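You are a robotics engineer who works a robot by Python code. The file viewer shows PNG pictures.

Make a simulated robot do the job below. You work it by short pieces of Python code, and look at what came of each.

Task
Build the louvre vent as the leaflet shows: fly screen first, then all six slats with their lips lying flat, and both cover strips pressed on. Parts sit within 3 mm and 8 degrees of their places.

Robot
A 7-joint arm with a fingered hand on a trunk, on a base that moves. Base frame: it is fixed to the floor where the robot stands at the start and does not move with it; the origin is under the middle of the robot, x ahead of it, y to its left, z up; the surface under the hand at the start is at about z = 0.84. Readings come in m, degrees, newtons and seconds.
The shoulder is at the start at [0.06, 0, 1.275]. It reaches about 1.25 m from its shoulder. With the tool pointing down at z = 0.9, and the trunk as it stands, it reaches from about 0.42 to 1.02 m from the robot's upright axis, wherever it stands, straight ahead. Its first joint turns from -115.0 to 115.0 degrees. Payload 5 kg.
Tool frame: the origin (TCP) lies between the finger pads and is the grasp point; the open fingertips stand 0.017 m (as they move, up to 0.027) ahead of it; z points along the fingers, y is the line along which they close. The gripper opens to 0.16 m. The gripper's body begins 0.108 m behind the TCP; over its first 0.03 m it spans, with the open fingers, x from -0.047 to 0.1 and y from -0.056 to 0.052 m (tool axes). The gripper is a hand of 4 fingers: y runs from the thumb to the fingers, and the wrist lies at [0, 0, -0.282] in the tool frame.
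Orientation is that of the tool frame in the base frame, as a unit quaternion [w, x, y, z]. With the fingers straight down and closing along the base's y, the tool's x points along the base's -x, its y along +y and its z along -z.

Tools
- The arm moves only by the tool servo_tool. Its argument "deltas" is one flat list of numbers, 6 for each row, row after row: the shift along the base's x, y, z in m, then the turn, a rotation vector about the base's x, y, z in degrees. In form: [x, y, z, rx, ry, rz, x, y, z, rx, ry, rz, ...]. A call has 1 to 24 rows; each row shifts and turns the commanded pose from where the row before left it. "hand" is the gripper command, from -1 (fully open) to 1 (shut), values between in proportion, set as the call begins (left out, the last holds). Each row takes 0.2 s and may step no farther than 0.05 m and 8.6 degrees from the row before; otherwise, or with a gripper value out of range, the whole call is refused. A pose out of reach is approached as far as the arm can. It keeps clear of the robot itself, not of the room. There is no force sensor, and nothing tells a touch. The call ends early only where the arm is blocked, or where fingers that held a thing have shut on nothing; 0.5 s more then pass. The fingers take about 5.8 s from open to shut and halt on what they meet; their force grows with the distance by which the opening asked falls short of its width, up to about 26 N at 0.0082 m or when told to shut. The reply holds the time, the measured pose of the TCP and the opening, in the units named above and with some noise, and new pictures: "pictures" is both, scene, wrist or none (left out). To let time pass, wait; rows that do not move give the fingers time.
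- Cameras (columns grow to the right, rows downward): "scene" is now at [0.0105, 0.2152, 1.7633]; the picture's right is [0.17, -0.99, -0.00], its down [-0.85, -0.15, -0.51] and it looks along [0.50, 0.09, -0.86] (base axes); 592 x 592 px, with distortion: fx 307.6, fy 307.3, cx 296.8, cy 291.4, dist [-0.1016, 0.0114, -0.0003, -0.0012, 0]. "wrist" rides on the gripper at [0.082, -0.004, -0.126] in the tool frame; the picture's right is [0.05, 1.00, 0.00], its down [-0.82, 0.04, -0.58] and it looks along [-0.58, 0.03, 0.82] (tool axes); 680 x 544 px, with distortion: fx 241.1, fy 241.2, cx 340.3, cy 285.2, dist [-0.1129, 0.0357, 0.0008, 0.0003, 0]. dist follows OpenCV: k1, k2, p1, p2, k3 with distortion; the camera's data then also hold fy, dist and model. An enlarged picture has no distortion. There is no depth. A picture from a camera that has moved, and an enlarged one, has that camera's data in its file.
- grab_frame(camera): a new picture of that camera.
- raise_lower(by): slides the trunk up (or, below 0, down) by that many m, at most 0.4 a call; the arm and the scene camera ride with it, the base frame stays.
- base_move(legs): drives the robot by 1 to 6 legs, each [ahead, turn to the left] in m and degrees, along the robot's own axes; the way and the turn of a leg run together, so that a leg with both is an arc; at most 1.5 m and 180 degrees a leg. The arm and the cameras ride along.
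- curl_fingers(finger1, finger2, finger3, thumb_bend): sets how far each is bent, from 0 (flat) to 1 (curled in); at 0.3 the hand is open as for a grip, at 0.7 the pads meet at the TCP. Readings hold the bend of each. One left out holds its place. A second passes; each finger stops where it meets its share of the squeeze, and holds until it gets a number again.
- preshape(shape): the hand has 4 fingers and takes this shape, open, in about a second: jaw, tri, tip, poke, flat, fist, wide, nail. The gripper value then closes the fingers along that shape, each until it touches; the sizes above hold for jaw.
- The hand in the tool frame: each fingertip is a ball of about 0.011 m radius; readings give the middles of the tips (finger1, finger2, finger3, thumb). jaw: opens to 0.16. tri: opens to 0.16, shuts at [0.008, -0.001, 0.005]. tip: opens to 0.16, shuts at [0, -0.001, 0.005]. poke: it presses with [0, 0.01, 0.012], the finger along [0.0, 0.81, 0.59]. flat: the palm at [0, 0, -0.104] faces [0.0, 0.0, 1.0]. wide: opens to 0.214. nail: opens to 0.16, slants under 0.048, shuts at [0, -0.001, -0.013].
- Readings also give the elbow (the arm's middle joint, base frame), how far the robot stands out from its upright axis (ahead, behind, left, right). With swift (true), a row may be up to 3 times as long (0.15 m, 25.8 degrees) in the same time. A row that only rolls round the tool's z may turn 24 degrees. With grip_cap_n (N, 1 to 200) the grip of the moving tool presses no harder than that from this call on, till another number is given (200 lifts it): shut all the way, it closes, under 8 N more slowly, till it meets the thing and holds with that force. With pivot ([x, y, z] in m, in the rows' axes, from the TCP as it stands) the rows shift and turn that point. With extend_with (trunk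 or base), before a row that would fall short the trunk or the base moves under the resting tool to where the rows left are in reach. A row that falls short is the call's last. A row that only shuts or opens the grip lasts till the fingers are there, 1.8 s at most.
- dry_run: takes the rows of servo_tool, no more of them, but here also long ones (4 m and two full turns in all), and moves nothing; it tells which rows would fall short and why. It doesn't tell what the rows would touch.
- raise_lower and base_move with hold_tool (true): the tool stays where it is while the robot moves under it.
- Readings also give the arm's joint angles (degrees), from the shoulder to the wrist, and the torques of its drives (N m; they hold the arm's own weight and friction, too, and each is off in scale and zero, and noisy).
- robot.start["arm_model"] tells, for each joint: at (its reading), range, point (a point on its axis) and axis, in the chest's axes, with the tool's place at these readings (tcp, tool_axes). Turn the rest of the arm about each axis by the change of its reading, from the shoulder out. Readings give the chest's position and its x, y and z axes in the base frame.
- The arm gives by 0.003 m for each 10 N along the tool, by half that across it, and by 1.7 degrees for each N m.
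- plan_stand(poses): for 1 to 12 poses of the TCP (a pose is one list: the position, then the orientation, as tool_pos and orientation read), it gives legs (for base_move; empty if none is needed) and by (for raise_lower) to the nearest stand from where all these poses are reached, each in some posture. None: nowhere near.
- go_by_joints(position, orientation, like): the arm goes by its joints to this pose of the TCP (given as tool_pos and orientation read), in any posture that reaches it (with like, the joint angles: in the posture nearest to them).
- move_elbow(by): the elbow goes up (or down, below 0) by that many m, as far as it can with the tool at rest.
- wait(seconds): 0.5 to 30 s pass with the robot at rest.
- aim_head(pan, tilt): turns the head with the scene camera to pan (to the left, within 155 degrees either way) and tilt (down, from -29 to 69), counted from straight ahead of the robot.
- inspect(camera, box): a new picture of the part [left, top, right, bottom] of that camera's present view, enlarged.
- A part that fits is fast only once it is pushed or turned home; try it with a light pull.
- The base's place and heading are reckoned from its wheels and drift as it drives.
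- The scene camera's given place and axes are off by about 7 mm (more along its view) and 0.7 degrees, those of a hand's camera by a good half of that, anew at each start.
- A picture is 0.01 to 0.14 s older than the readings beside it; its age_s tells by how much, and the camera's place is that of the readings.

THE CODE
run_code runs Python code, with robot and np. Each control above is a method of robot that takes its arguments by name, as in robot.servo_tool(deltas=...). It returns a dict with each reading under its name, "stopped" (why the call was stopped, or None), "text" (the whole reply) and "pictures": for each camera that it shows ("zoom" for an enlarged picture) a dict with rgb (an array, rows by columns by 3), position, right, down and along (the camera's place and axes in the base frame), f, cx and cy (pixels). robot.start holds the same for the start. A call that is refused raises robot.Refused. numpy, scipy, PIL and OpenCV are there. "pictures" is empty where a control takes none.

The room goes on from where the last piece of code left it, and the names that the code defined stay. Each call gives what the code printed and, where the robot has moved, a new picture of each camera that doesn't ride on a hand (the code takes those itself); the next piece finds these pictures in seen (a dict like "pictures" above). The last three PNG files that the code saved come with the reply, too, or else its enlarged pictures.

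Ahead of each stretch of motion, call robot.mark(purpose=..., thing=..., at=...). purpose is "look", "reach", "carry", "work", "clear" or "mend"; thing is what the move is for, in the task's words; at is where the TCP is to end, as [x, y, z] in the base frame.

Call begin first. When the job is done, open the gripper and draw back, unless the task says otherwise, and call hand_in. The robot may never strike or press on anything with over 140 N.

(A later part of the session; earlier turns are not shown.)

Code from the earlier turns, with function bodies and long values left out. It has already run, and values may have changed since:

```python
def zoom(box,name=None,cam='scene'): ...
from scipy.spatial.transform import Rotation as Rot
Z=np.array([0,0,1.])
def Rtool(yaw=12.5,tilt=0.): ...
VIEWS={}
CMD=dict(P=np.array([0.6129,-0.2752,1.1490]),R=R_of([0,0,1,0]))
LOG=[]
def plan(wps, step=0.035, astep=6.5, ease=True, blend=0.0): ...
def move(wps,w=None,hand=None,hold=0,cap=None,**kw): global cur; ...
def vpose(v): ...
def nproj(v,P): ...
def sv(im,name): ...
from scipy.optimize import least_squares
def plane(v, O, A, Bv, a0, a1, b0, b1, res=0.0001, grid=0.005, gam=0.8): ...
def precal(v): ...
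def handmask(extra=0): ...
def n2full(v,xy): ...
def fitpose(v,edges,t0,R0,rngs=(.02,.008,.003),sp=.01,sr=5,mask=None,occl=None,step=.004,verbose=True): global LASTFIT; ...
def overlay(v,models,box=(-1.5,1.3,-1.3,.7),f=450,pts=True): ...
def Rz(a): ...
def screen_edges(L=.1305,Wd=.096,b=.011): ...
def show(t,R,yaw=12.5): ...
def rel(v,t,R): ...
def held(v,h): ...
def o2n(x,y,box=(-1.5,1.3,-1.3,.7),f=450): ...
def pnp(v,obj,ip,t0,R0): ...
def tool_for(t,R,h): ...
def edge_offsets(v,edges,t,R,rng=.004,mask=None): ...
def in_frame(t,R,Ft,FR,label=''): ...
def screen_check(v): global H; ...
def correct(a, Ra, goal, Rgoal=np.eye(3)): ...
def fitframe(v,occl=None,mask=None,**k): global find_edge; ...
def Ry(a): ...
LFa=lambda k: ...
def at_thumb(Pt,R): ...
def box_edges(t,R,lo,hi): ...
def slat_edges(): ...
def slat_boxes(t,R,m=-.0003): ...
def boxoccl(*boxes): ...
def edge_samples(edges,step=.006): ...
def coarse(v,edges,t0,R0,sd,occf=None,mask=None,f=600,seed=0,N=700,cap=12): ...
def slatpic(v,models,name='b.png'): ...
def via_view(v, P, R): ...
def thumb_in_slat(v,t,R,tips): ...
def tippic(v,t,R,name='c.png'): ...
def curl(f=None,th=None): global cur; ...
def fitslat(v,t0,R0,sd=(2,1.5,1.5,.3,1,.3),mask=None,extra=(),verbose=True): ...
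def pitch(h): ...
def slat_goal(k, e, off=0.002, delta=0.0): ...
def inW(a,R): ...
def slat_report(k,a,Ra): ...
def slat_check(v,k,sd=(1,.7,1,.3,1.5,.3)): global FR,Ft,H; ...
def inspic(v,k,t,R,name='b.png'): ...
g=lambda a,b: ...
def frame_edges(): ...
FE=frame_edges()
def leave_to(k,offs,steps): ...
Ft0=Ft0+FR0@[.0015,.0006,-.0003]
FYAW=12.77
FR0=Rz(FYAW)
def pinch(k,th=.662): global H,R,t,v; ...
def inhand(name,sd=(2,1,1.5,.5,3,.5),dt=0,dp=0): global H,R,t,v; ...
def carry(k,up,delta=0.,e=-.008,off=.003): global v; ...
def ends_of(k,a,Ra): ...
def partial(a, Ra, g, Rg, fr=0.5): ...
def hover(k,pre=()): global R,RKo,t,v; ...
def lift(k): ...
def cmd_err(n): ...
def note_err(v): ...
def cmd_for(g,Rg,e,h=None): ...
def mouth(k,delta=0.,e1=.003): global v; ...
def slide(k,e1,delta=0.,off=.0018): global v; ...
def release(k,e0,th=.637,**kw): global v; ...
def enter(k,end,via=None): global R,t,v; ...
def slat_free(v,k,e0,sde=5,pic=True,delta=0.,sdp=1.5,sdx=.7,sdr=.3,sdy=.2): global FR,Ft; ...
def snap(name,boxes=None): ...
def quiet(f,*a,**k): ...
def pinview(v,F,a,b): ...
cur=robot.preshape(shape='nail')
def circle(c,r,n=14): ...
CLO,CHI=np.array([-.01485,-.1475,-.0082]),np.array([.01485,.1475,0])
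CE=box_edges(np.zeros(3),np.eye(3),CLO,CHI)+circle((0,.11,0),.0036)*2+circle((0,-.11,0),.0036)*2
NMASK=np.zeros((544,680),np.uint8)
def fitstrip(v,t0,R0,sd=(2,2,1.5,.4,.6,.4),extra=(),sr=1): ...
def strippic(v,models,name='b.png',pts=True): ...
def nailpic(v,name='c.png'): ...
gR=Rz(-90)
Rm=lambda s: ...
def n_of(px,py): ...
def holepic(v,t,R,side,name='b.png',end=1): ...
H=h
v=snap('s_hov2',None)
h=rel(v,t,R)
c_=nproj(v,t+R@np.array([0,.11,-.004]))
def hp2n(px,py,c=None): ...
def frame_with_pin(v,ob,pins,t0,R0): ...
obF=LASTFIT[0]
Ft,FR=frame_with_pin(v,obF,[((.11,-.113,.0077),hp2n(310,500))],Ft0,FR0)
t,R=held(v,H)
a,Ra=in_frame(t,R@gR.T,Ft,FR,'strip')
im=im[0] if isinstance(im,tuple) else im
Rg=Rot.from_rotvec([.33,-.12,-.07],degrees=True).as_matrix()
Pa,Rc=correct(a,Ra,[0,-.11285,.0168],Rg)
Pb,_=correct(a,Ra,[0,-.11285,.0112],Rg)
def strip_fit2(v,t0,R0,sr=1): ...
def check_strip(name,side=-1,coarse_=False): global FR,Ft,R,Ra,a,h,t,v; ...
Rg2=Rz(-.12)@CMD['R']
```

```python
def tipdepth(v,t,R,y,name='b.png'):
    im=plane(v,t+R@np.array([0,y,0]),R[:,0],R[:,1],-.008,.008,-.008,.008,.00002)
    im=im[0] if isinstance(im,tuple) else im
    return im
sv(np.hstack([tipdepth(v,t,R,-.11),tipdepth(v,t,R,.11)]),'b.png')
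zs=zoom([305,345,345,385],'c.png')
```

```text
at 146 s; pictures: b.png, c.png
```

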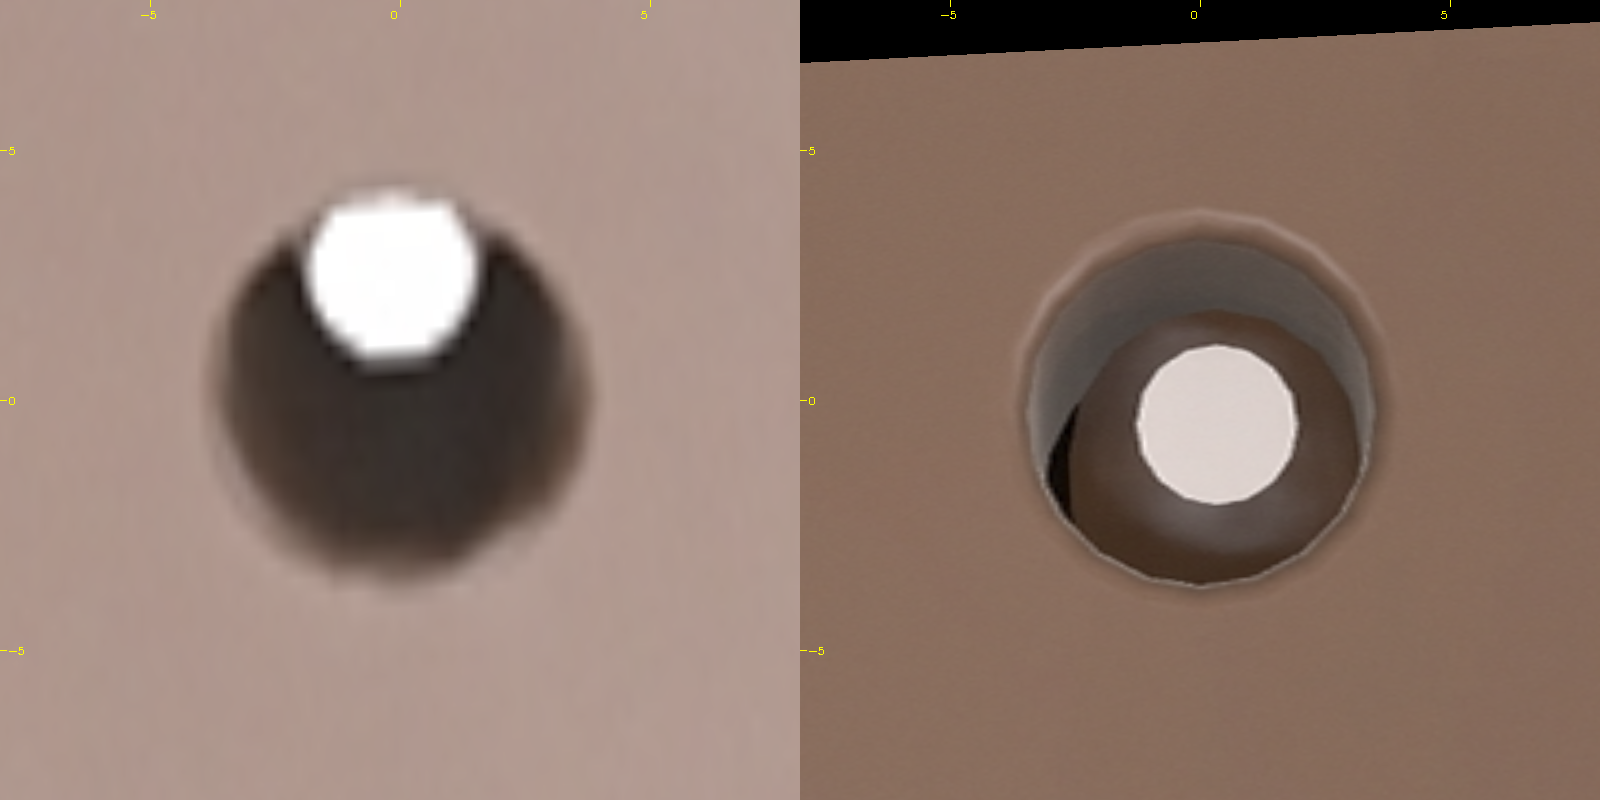

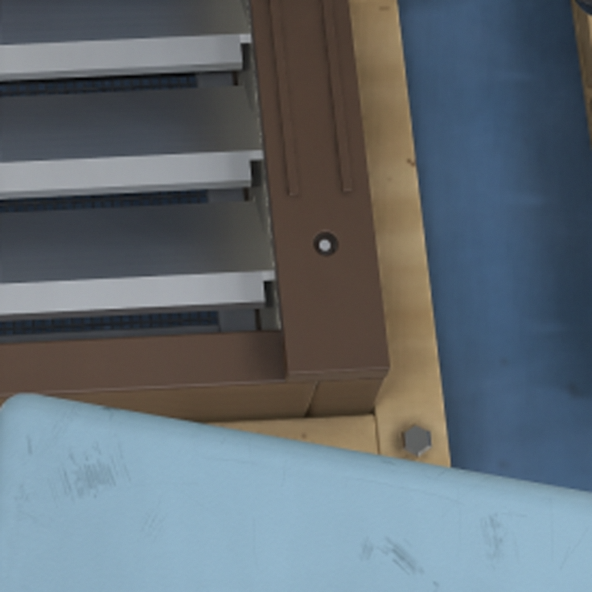

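```python
Pset,Rset=CMD['P'].copy(),CMD['R'].copy()
ztop=cur['tool_pos'][2]+.0023   # strip top as the arm reads it
Rp=Rtool(FYAW-90,0)
A_,B_=FR0[:,0],FR0[:,1]
def over(a_,dz,Pc=None): 
    P=(Pset if Pc is None else Pc)+A_*a_+B_*.0008; P=P.copy(); P[2]=ztop+.004+dz; return P
robot.mark(purpose='clear',thing='cover strip',at=[float(x) for x in over(0,.007)])
r=move([(Pset+Z*.003,Rset,.001),(over(0.0,.007),Rp,.006)],w=.032,cap=200,ease=False)
print(cur['bend'],cur['fingertips'])
robot.mark(purpose='reach',thing='cover strip',at=[float(x) for x in over(.106,0)])
r=move([(over(.09,.009),Rp,.02),(over(.106,.006),Rp,.012),(over(.106,.001),Rp,.004)],hand=1,blend=.6)
print(cur['bend'],cur['fingertips'],cur['joint torques'])
v=snap('s_p0',None); precal(v); nailpic(v)
```

```text
t 148.9 stopped None uv [0.4964 0.0741 0.9095] err mm [-1.1  1.7  1. ] rot err [ 0.02  0.23 -0.25] w 0.0327
[0.02, 0.67, 0.01, 0.52] [[0.0296, 0.1235, -0.014], [0.0001, 0.0277, -0.0123], [-0.0295, 0.1251, -0.0146], [0.0007, -0.0285, -0.014]]
t 151.2 stopped None uv [0.6056 0.0744 0.9029] err mm [2.1 1.4 0.4] rot err [-0.01 -0.11 -0.25] w 0.0
[0.07, 0.75, 0.06, 0.85] [[0.03, 0.1195, -0.0106], [0.0001, 0.0077, -0.0124], [-0.0296, 0.1193, -0.0111], [0.0003, -0.0125, -0.0135]] [-0.2, -44.59, -0.42, -1.88, 0.01, 0.09, -0.36]
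at 151 s; pictures: scene, a.png, c.png
```

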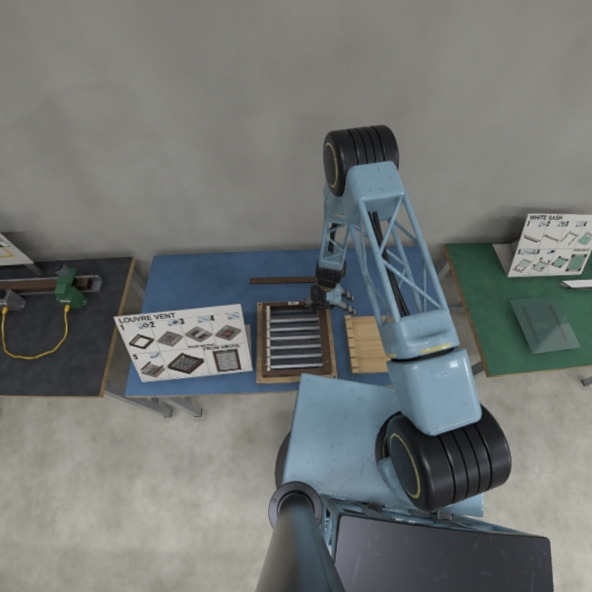

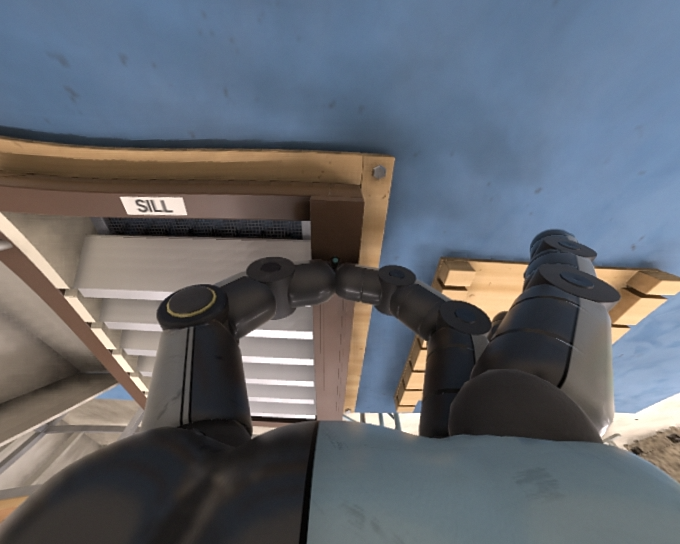

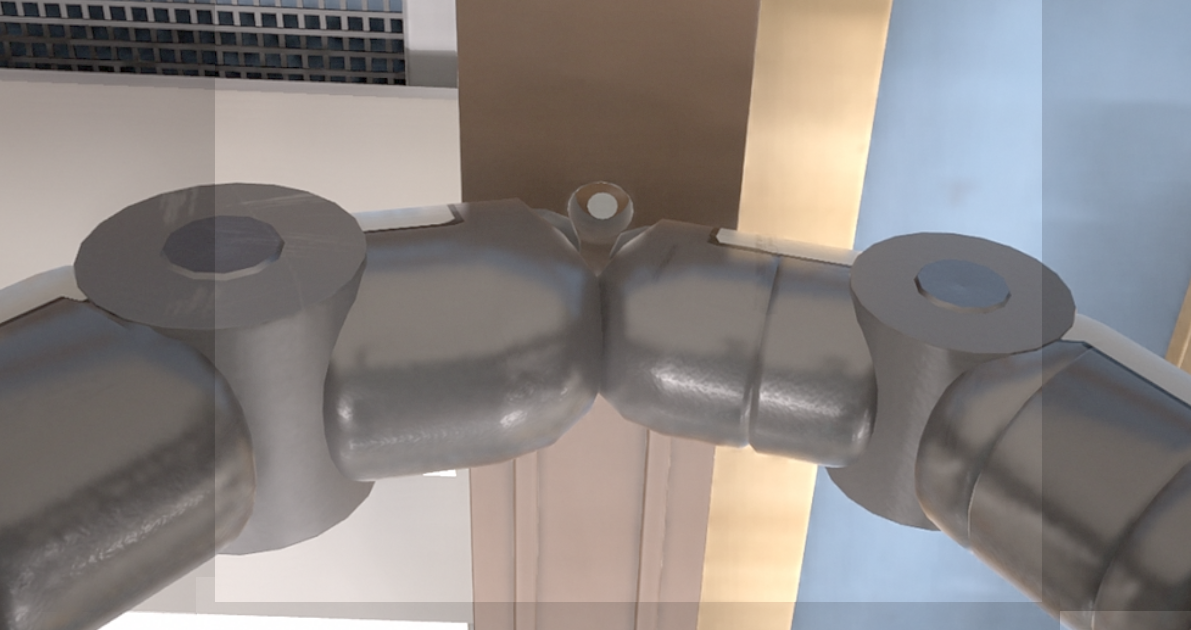

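```python
def endview():
    robot.grab_frame(camera='wrist')
    z1=zoom([295,170,385,280],None,'wrist')['rgb']
    return (255*(np.asarray(z1)/255.)**.6).astype(np.uint8)
e0=endview()
robot.mark(purpose='work',thing='cover strip',at=[float(x) for x in over(.106,-.002)])
r=move([(over(.106,-.009),Rp,.0025)],ease=False,hold=1)
print(cur['bend'],cur['fingertips'],cur['joint torques'])
e1=endview(); sv(np.hstack([e0,e1]),'b.png')
v=snap('s_p1',None); precal(v); nailpic(v)
```

```text
t 152.7 stopped None uv [0.6032 0.0754 0.8956] err mm [-0.3  2.5  3.1] rot err [ 0.09 -0.24 -0.25] w 0.0
[0.22, 0.77, 0.21, 0.87] [[0.0302, 0.1007, 0.0018], [-0.0005, 0.0045, -0.015], [-0.03, 0.1013, 0.0012], [-0.0004, -0.0105, -0.0162]] [0.65, -40.38, -2.44, -1.58, -0.12, -0.33, -0.26]
at 153 s; pictures: scene, b.png, a.png, c.png
```

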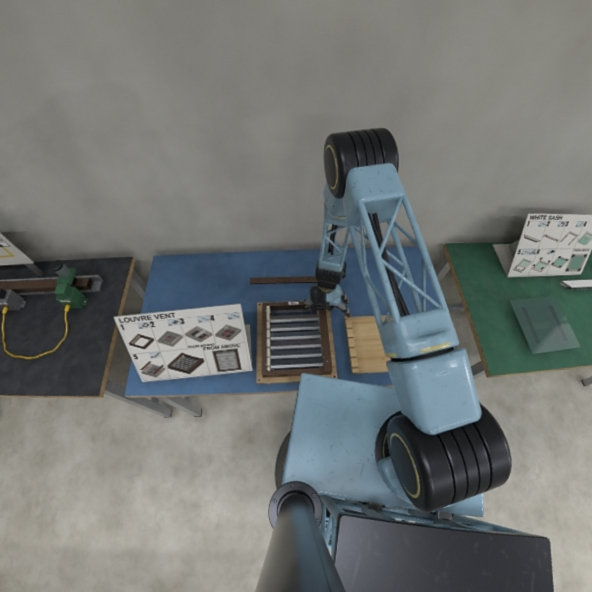

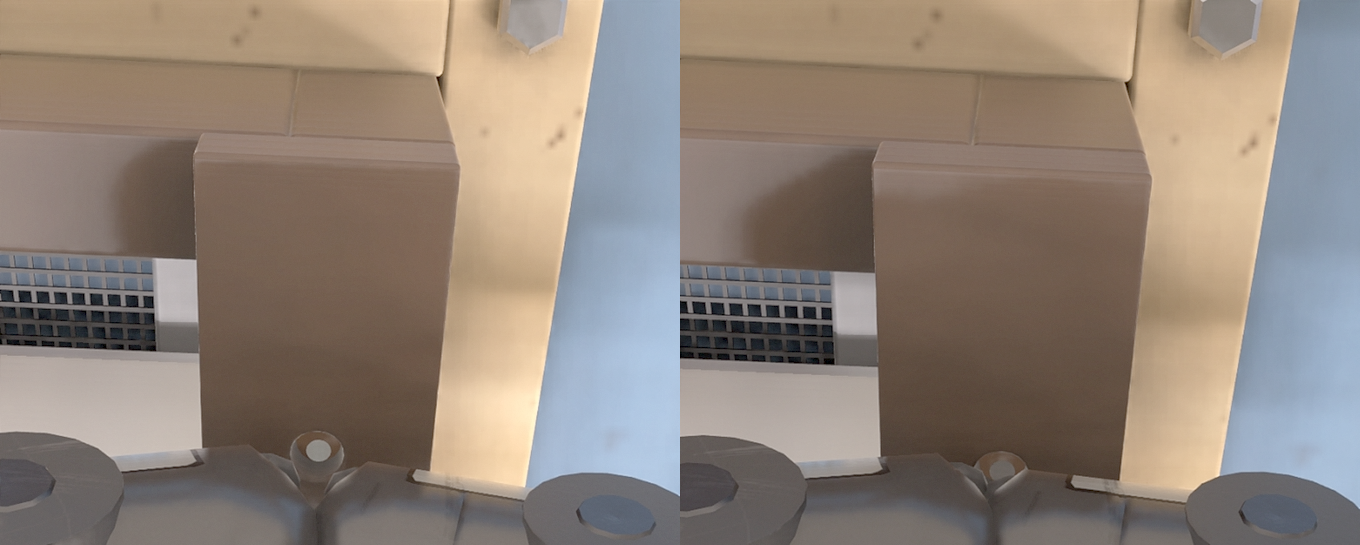

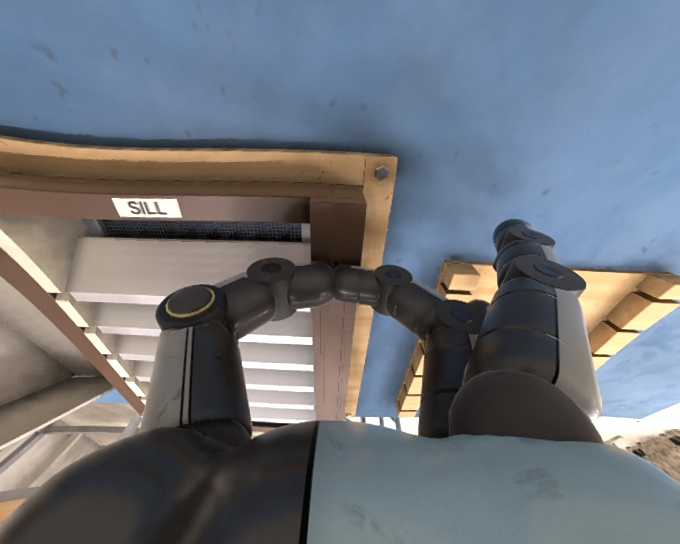

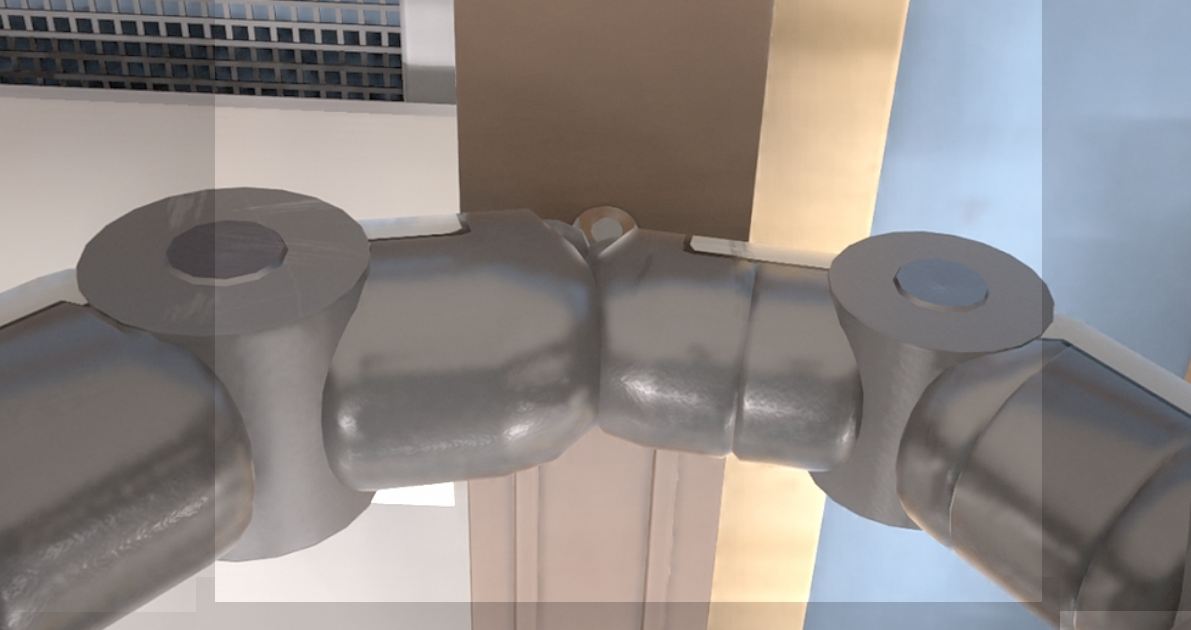

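```python
r=move([(over(.106,-.019),Rp,.0025)],ease=False,hold=1)
print(cur['bend'],cur['fingertips'],cur['joint torques'])
e2=endview(); sv(np.hstack([e1,e2]),'b.png')
v=snap('s_p2',None); precal(v); nailpic(v)
```

```text
t 153.8 stopped None uv [0.6044 0.0753 0.8946] err mm [ 0.9  2.3 12.1] rot err [ 0.31 -0.38 -0.14] w 0.0
[0.27, 0.77, 0.27, 0.89] [[0.0303, 0.095, 0.0034], [0.0, 0.0049, -0.0149], [-0.0305, 0.0944, 0.0049], [-0.0001, -0.0112, -0.0168]] [2.48, -28.81, -2.89, -0.9, -0.16, -1.0, -0.33]
at 154 s; pictures: scene, b.png, a.png, c.png
```

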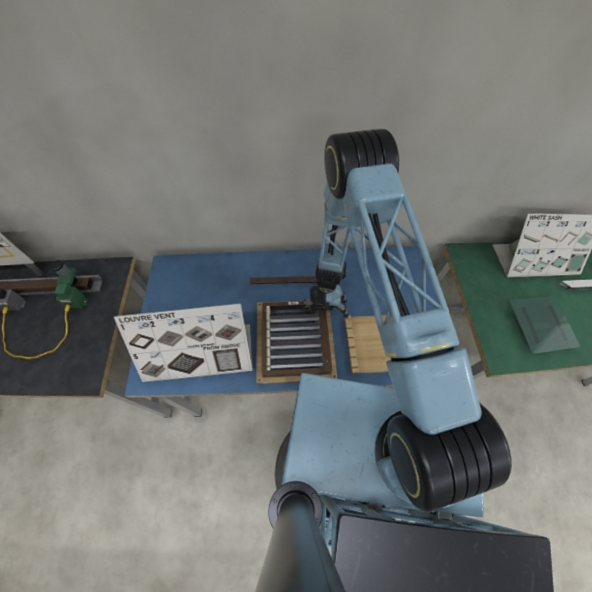

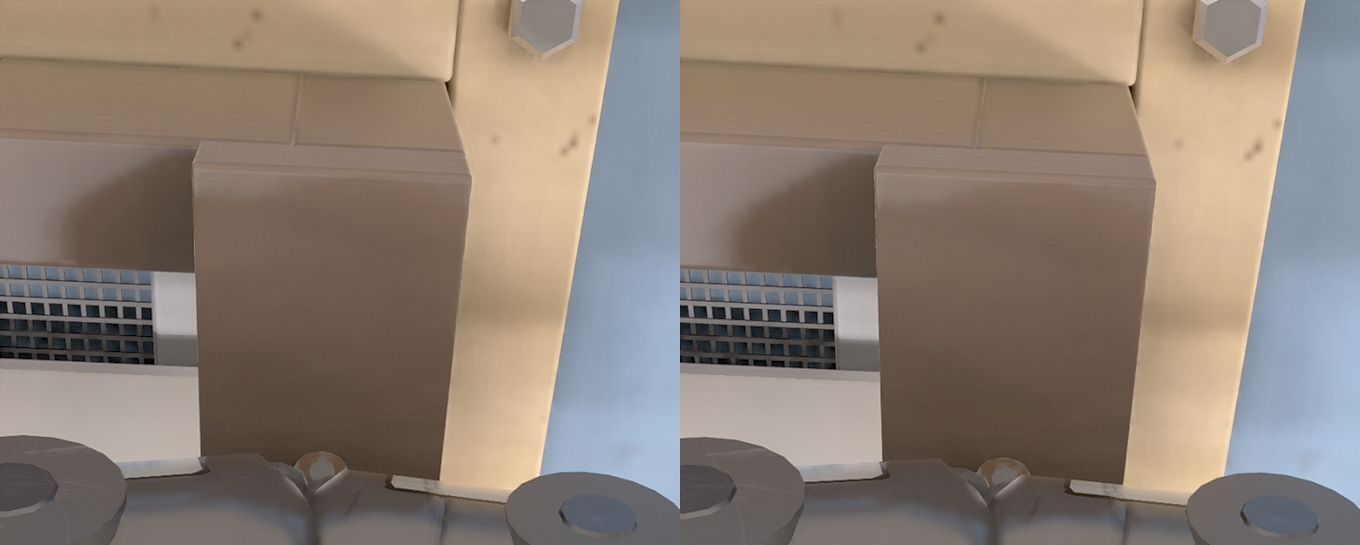

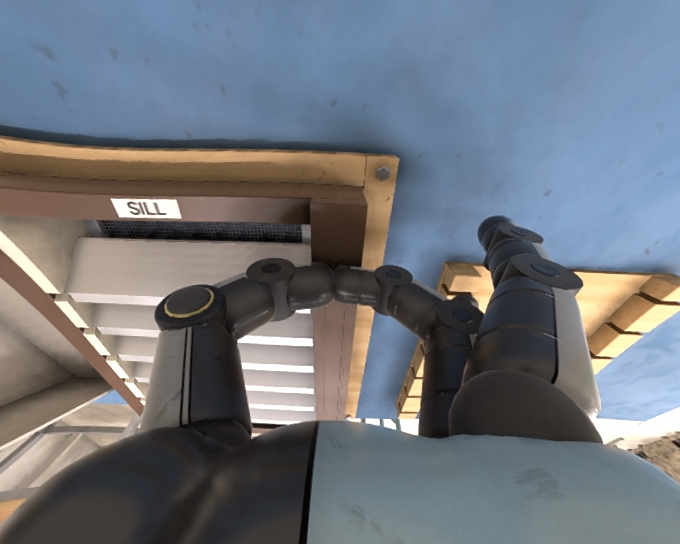

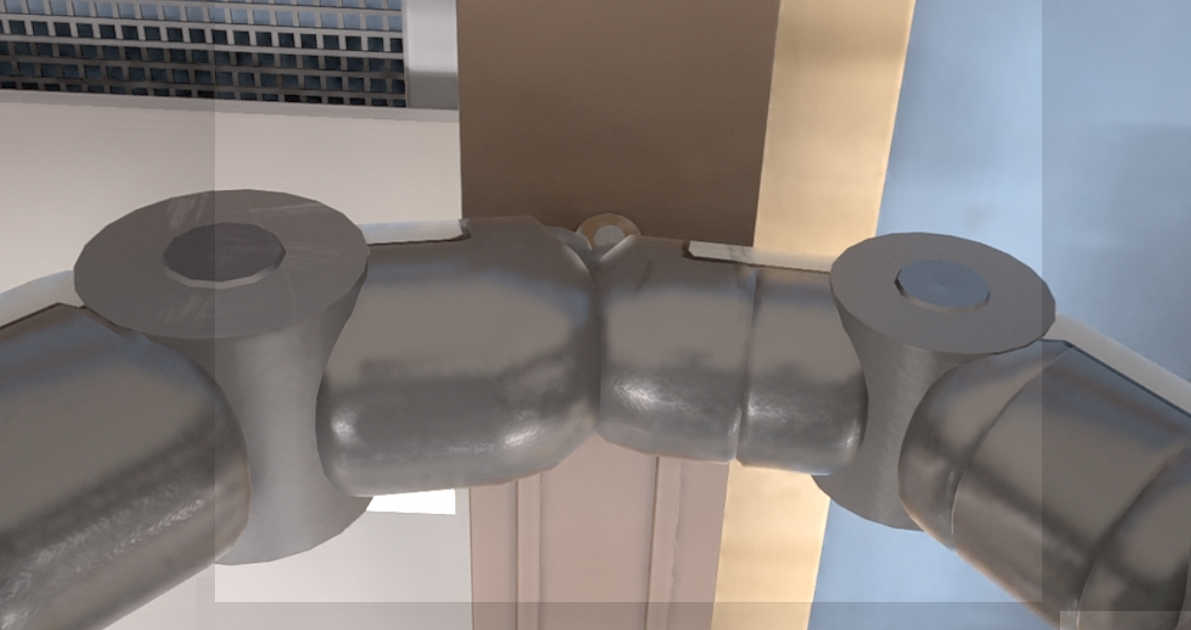

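```python
ims=[]
for nm,a_ in (('s_on2',-.11),('s_p0',.11),('s_p0',-.11)):
    vv=VIEWS[nm]; precal(vv)
    F=fitframe(vv,occl=boxoccl((*inW(np.array([0,-.113,.009]),gR),CLO-.003,CHI+.003)),mask=NMASK)
    O=F[0]+F[1]@[a_,.113,0]; d=O-vpose(vv)[0]; print('elev',np.degrees(np.arctan2(-d[2],np.linalg.norm(d[:2]))))
    ims.append(pinview(vv,F,a_,.113))
sv(np.hstack(ims),'b.png')
```

```text
fit n 80 inl 76 rms mrad 0.24 d [ 0.12 -0.06  0.06] [-0.    0.    0.05] sd [0.12 0.32 0.26] [0.08 0.06 0.09]
 frame vs prior in frame mm [-1.53  0.17  2.37] deg [0.   0.01 0.04]
elev 24.09858517882719
 fit n 83 inl 83 rms mrad 0.15 d [-0.1   0.23 -0.09] [-0.03  0.02  0.03] sd [0.18 0.3  0.28] [0.08 0.06 0.09]
 frame vs prior in frame mm [-0.87  1.87  1.86] deg [-0.02  0.09  0.  ]
elev 30.483902929183042
 fit n 83 inl 83 rms mrad 0.15 d [-0.1   0.23 -0.09] [-0.03  0.02  0.03] sd [0.18 0.3  0.28] [0.08 0.06 0.09]
 frame vs prior in frame mm [-0.87  1.87  1.86] deg [-0.02  0.09  0.  ]
elev 20.54741992394833
at 154 s; pictures: b.png
```

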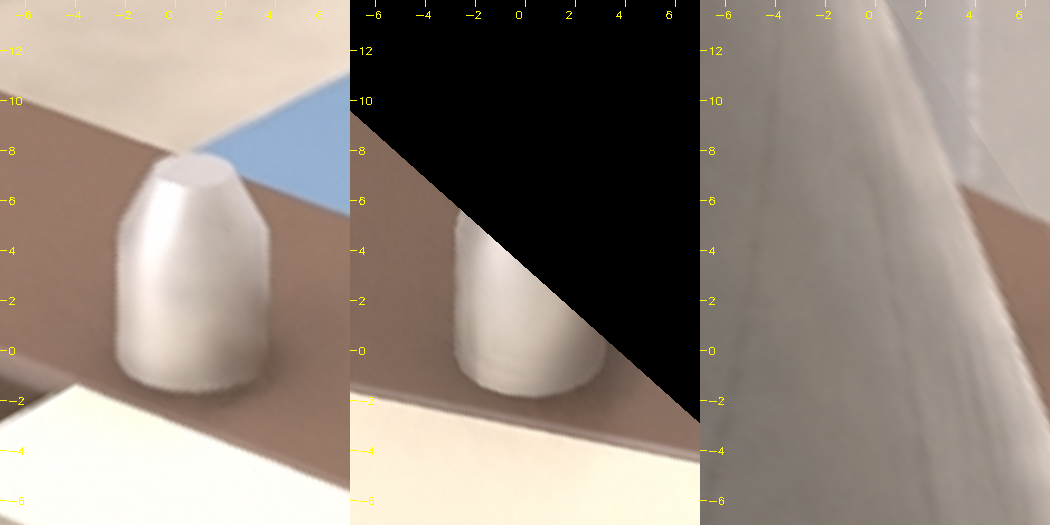

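```python
robot.mark(purpose='work',thing='cover strip',at=[float(x) for x in over(-.112,-.006)])
wps=[(over(.106,.004),Rp,.008),(over(.085,.012),Rp,.02),(over(-.095,.012),Rp,.036),(over(-.112,.005),Rp,.015),(over(-.112,-.004),Rp,.004),(over(-.112,-.019),Rp,.004)]
print(len(plan(wps,blend=.6)))
r=move(wps,blend=.6,hold=2)
print(cur['bend'],cur['fingertips'],cur['joint torques'])
v=snap('s_p3',None); precal(v); nailpic(v)
```

```text
18
t 158.3 stopped None uv [0.386  0.0764 0.8925] err mm [ 0.5  4.4 10. ] rot err [ 0.42 -0.39 -0.03] w 0.0052
[0.06, 0.77, 0.04, 0.91] [[0.0295, 0.1195, -0.0113], [-0.0007, 0.0058, -0.0169], [-0.03, 0.1222, -0.0123], [0.0001, -0.0114, -0.0195]] [1.33, -25.16, -3.49, 2.64, 0.63, -0.03, -0.5]
at 158 s; pictures: scene, a.png, c.png
```

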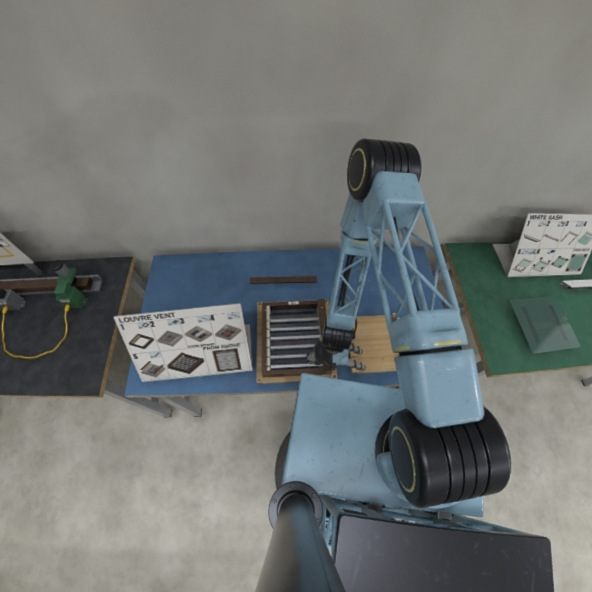

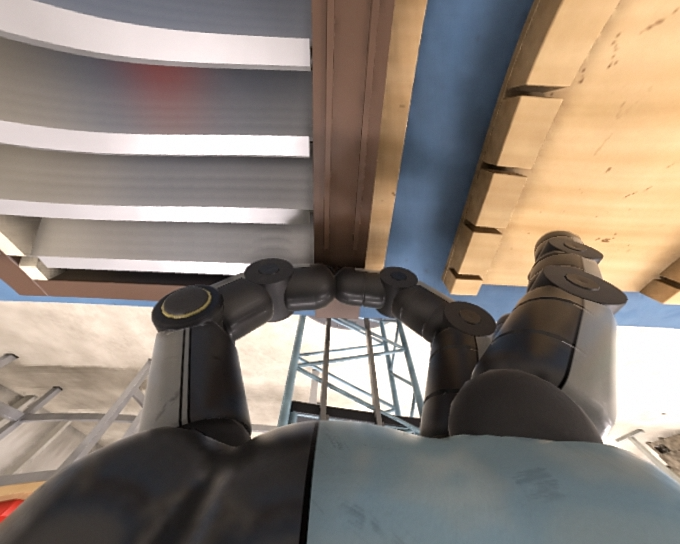

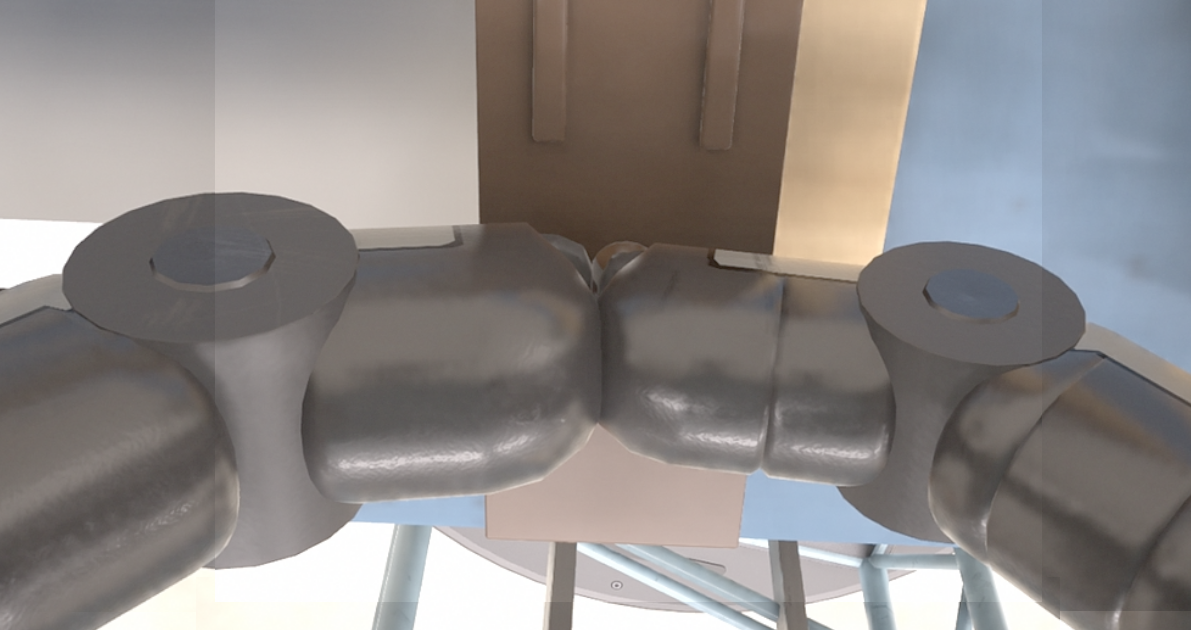

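```python
Pg=Pset+Z*.0022
robot.mark(purpose='work',thing='cover strip',at=[float(x) for x in Pg])
wps=[(over(-.112,.004),Rp,.008),(over(-.095,.012),Rp,.02),(Pg+Z*.02-A_*.012,Rset,.03),(Pg+Z*.012,Rset,.01),(Pg,Rset,.004)]
r=move(wps,blend=.6,w=.036)
print(cur['bend'],cur['fingertips'],cur['joint torques'])
v=snap('s_t0',None); precal(v); nailpic(v)
t,R=fitstrip(v,*held(v,H),sd=(2,2,2,.5,.6,.4)); h=rel(v,t,R); print(np.round(h[0]*1000,2))
sv(np.hstack([tipdepth(v,t,R,-.11),tipdepth(v,t,R,.11)]),'b.png')
```

```text
t 161.2 stopped None uv [0.4981 0.0719 0.8941] err mm [ 0.6  0.2 -0. ] rot err [-0.09  0.    0.02] w 0.0366
[0.01, 0.66, 0.02, 0.51] [[0.0297, 0.1251, -0.0148], [0.0005, 0.0283, -0.0124], [-0.0299, 0.1235, -0.0148], [0.0, -0.0308, -0.014]] [0.47, -41.1, 0.16, 0.84, -0.21, -0.14, -0.3]
 coarse 0.427
 fit n 182 inl 171 rms mrad 0.58 d [ 0.08  0.06 -0.01] [0.04 0.5  0.06] sd [0.02 0.04 0.05] [0.03 0.5  0.01]
[ 0.83 -2.8  -1.88]
at 161 s; pictures: scene, a.png, c.png, b.png
```

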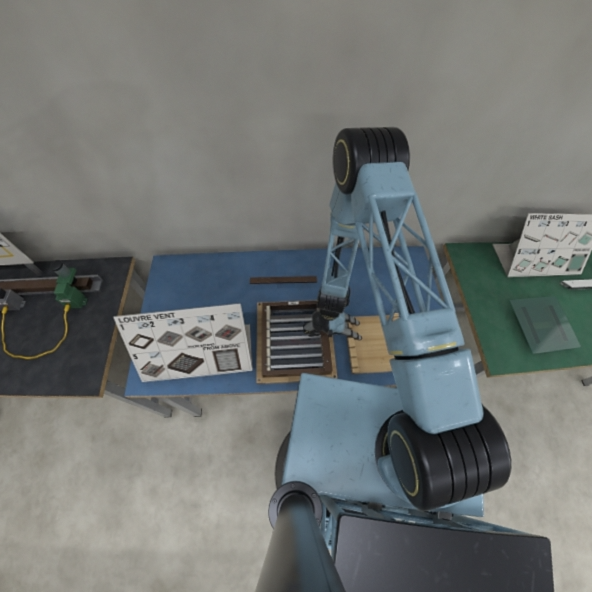

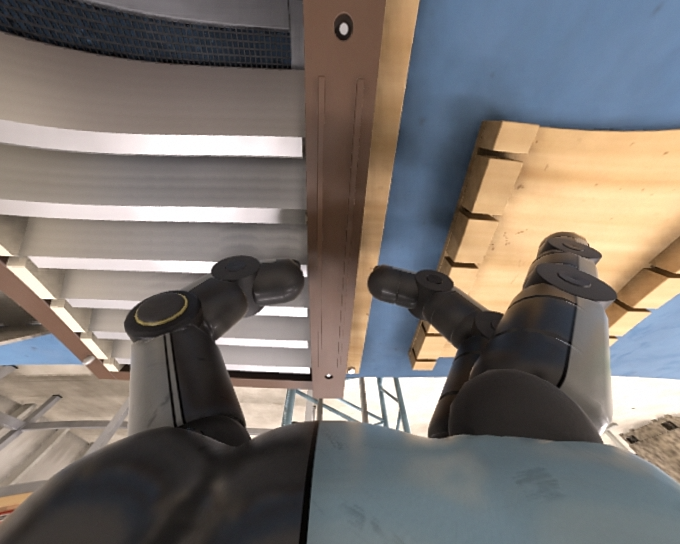

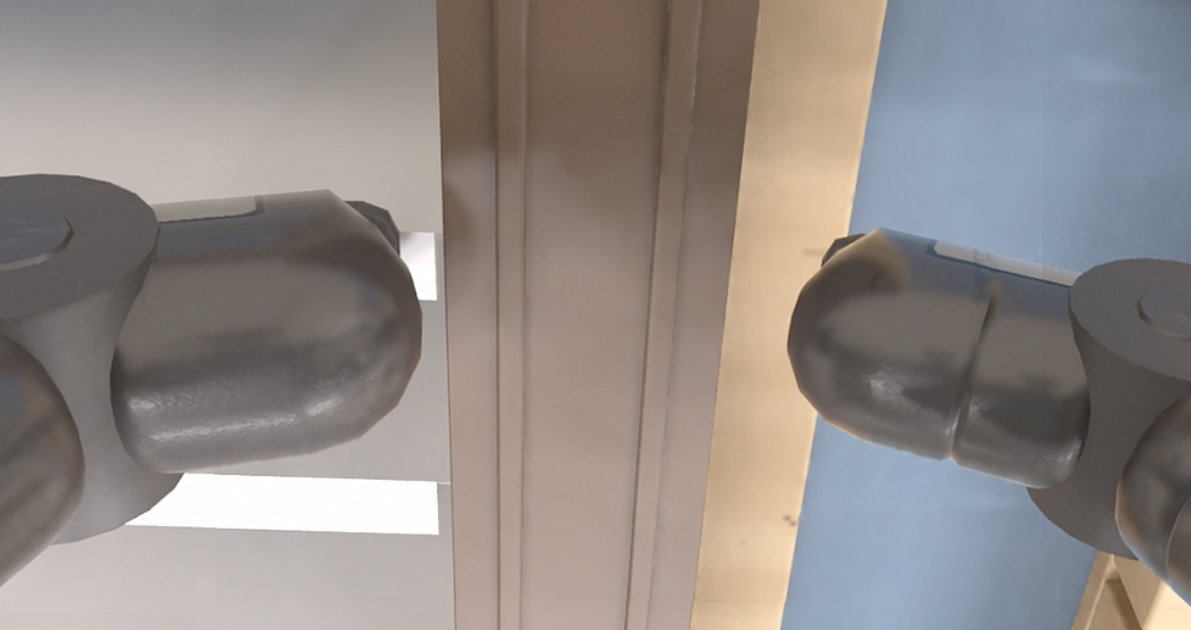

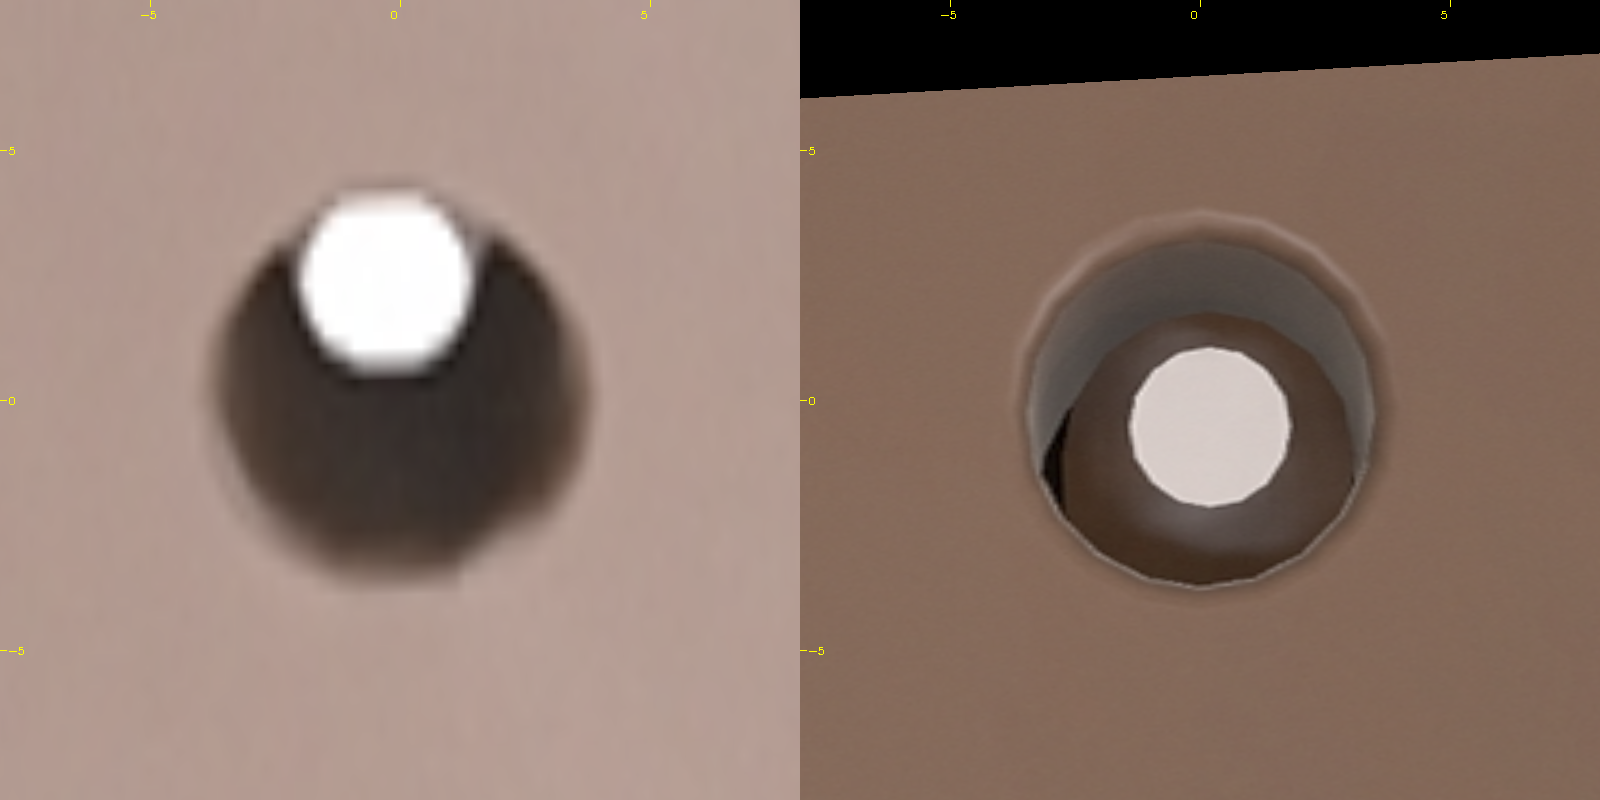

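```python
Pg=Pg-Z*.001
r=move([(Pg,Rset)],hand=1,cap=8,hold=1)
print(cur['bend'],cur['fingertips'],cur['joint torques'])
r=move([(Pg+Z*.0035,Rset,.0012)],ease=False)
print(cur['bend'],cur['fingertips'],cur['joint torques'])
v=snap('s_t1',None); precal(v); nailpic(v)
t,R=fitstrip(v,*held(v,H),sd=(2,2,2,.5,.6,.4)); h=rel(v,t,R); print(np.round(h[0]*1000,2))
Ft,FR=fitframe(v,occl=boxoccl((t,R,CLO,CHI)),mask=NMASK)
a,Ra=in_frame(t,R@gR.T,Ft,FR,'strip')
sv(np.hstack([tipdepth(v,t,R,-.11),tipdepth(v,t,R,.11)]),'b.png')
```

```text
t 162.1 stopped None uv [0.4988 0.0742 0.8939] err mm [1.3 2.5 0.8] rot err [-0.09  0.    0.02] w 0.0233
[0.01, 0.7, 0.02, 0.55] [[0.0297, 0.1251, -0.0148], [0.0002, 0.0212, -0.0107], [-0.0299, 0.1235, -0.0148], [0.0006, -0.0268, -0.0129]] [0.56, -40.76, 0.82, 0.7, 0.14, -0.29, -0.36]
t 163.2 stopped None uv [0.498  0.0719 0.896 ] err mm [ 0.5  0.3 -0.6] rot err [-0.21  0.01  0.02] w 0.0192
[0.17, 0.71, 0.2, 0.54] [[0.0302, 0.1049, 0.0003], [0.0, 0.0203, -0.0105], [-0.0301, 0.1032, 0.0005], [-0.0004, -0.0263, -0.0135]] [-0.08, -41.58, 0.61, -0.12, 0.03, -0.06, -0.37]
 coarse 0.427
 fit n 181 inl 164 rms mrad 0.55 d [0.05 0.01 0.02] [0.07 0.28 0.06] sd [0.02 0.03 0.04] [0.03 0.47 0.01]
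[ 0.55 -2.56 -1.28]
 fit n 80 inl 75 rms mrad 0.2 d [0.09 0.02 0.08] [-0.04  0.02  0.04] sd [0.12 0.31 0.28] [0.09 0.06 0.09]
 frame vs prior in frame mm [-1.73  0.44  0.67] deg [-0.03  0.06  0.02]
strip in frame mm [   1.02 -111.73    8.61] deg [ 0.3  -0.11  0.35]
at 163 s; pictures: scene, a.png, c.png, b.png
```

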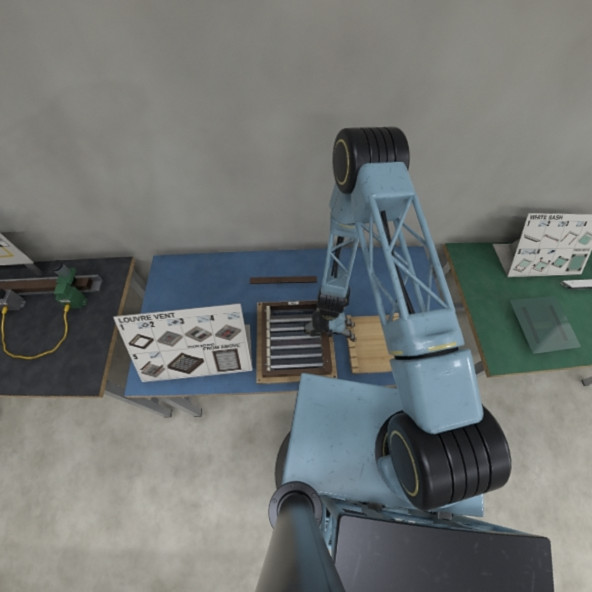

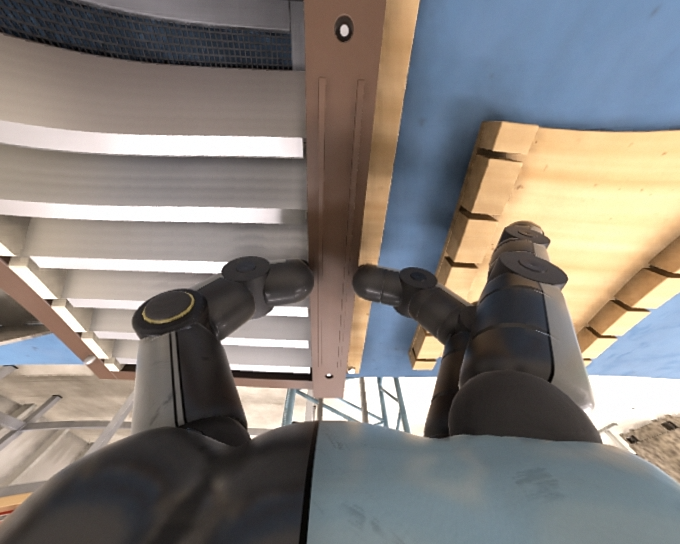

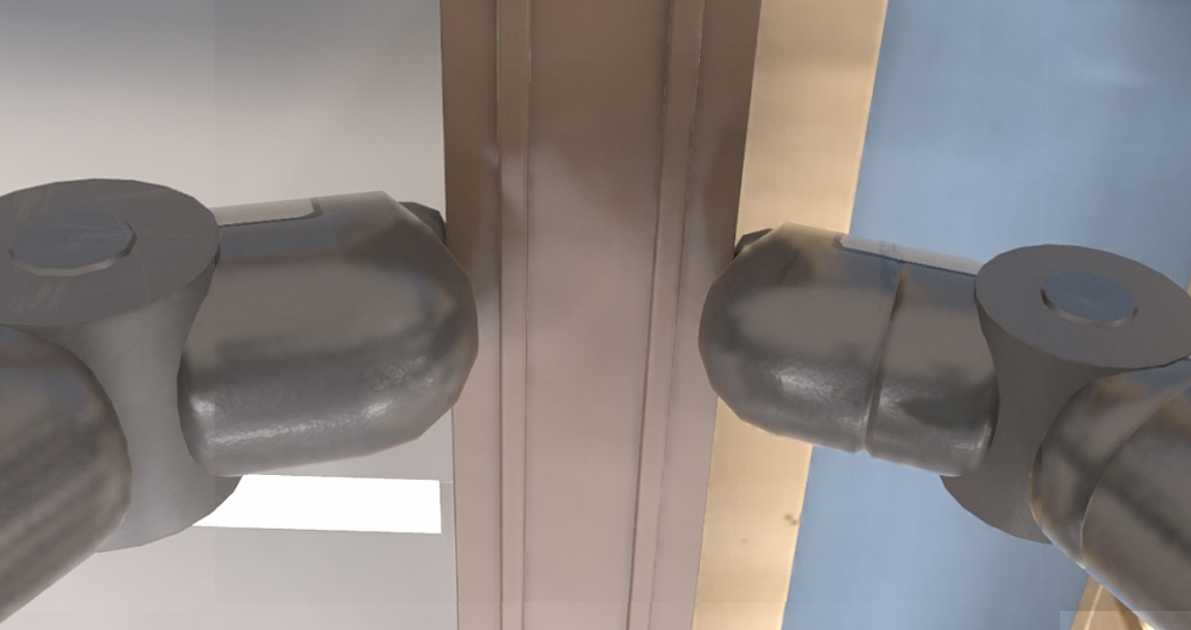

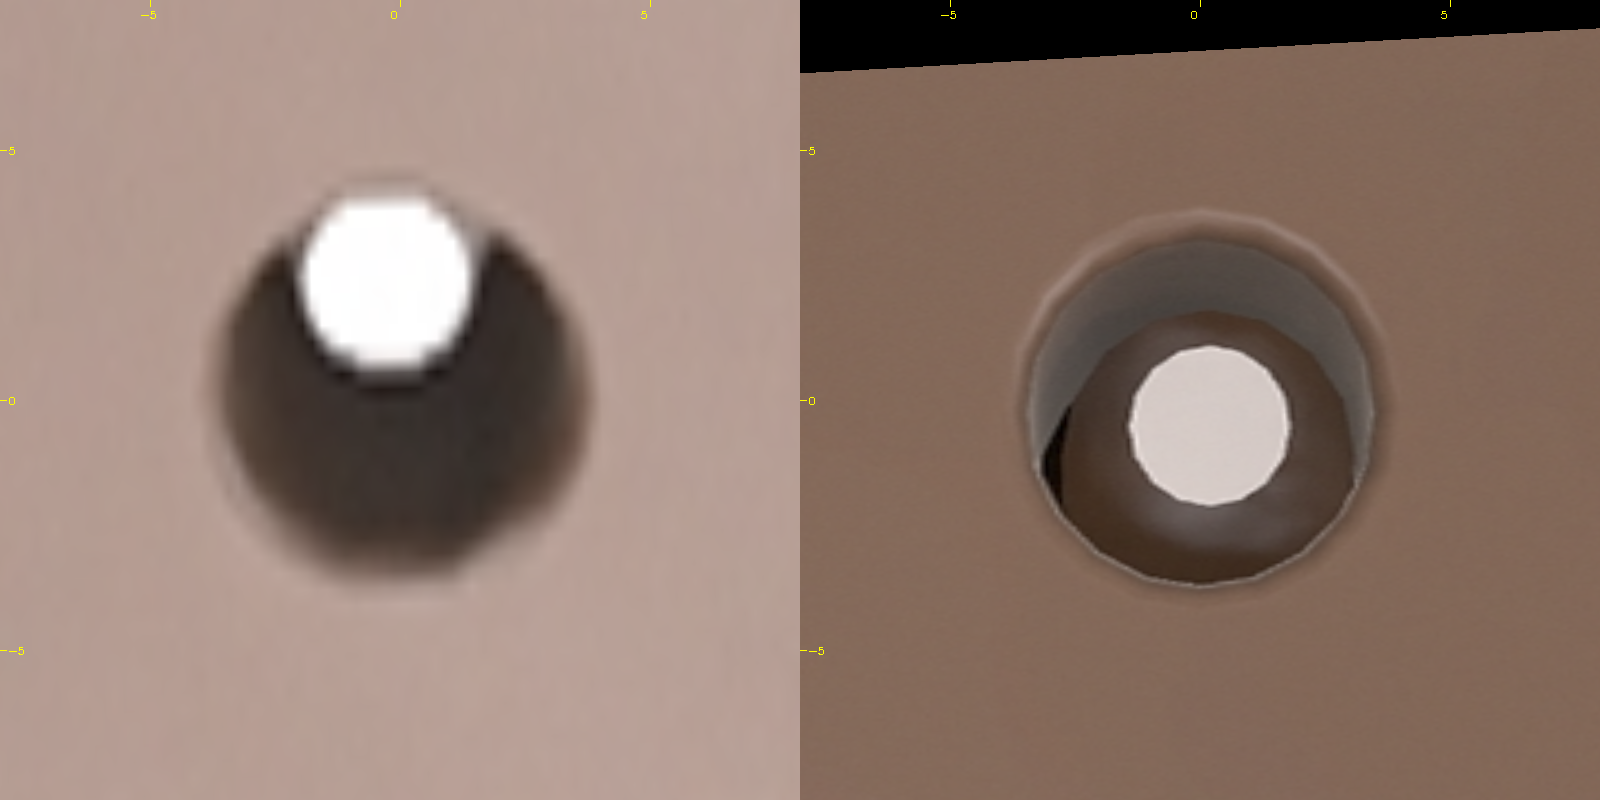

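```python
r=move([(Pg+Z*.0052,Rset,.001)],ease=False)
print(cur['bend'],cur['fingertips'],cur['joint torques'])
v=snap('s_t2',None); precal(v); nailpic(v)
t,R=fitstrip(v,*held(v,H),sd=(2,2,2,.5,.6,.4)); h=rel(v,t,R); print(np.round(h[0]*1000,2))
Ft,FR=fitframe(v,occl=boxoccl((t,R,CLO,CHI)),mask=NMASK)
a,Ra=in_frame(t,R@gR.T,Ft,FR,'strip')
sv(np.hstack([tipdepth(v,t,R,-.11),tipdepth(v,t,R,.11)]),'b.png')
```

```text
t 163.7 stopped None uv [0.498  0.0719 0.8964] err mm [ 0.5  0.3 -1.9] rot err [-0.21  0.01  0.02] w 0.0188
[0.15, 0.71, 0.27, 0.54] [[0.0304, 0.107, -0.0015], [0.0, 0.0203, -0.0105], [-0.0299, 0.0948, 0.0039], [-0.0003, -0.0265, -0.0129]] [-0.19, -42.29, 0.62, -1.04, -0.03, -0.3, -0.42]
 coarse 0.423
 fit n 181 inl 168 rms mrad 0.57 d [ 0.07  0.03 -0.02] [0.03 0.31 0.05] sd [0.02 0.03 0.05] [0.03 0.46 0.01]
[ 0.54 -2.59 -1.02]
 fit n 80 inl 76 rms mrad 0.24 d [0.09 0.02 0.07] [-0.04  0.02  0.04] sd [0.12 0.31 0.27] [0.09 0.06 0.09]
 frame vs prior in frame mm [-1.74  0.41  0.86] deg [-0.03  0.07  0.02]
strip in frame mm [   1.01 -111.71    8.57] deg [ 0.44 -0.11  0.35]
at 164 s; pictures: scene, a.png, c.png, b.png
```

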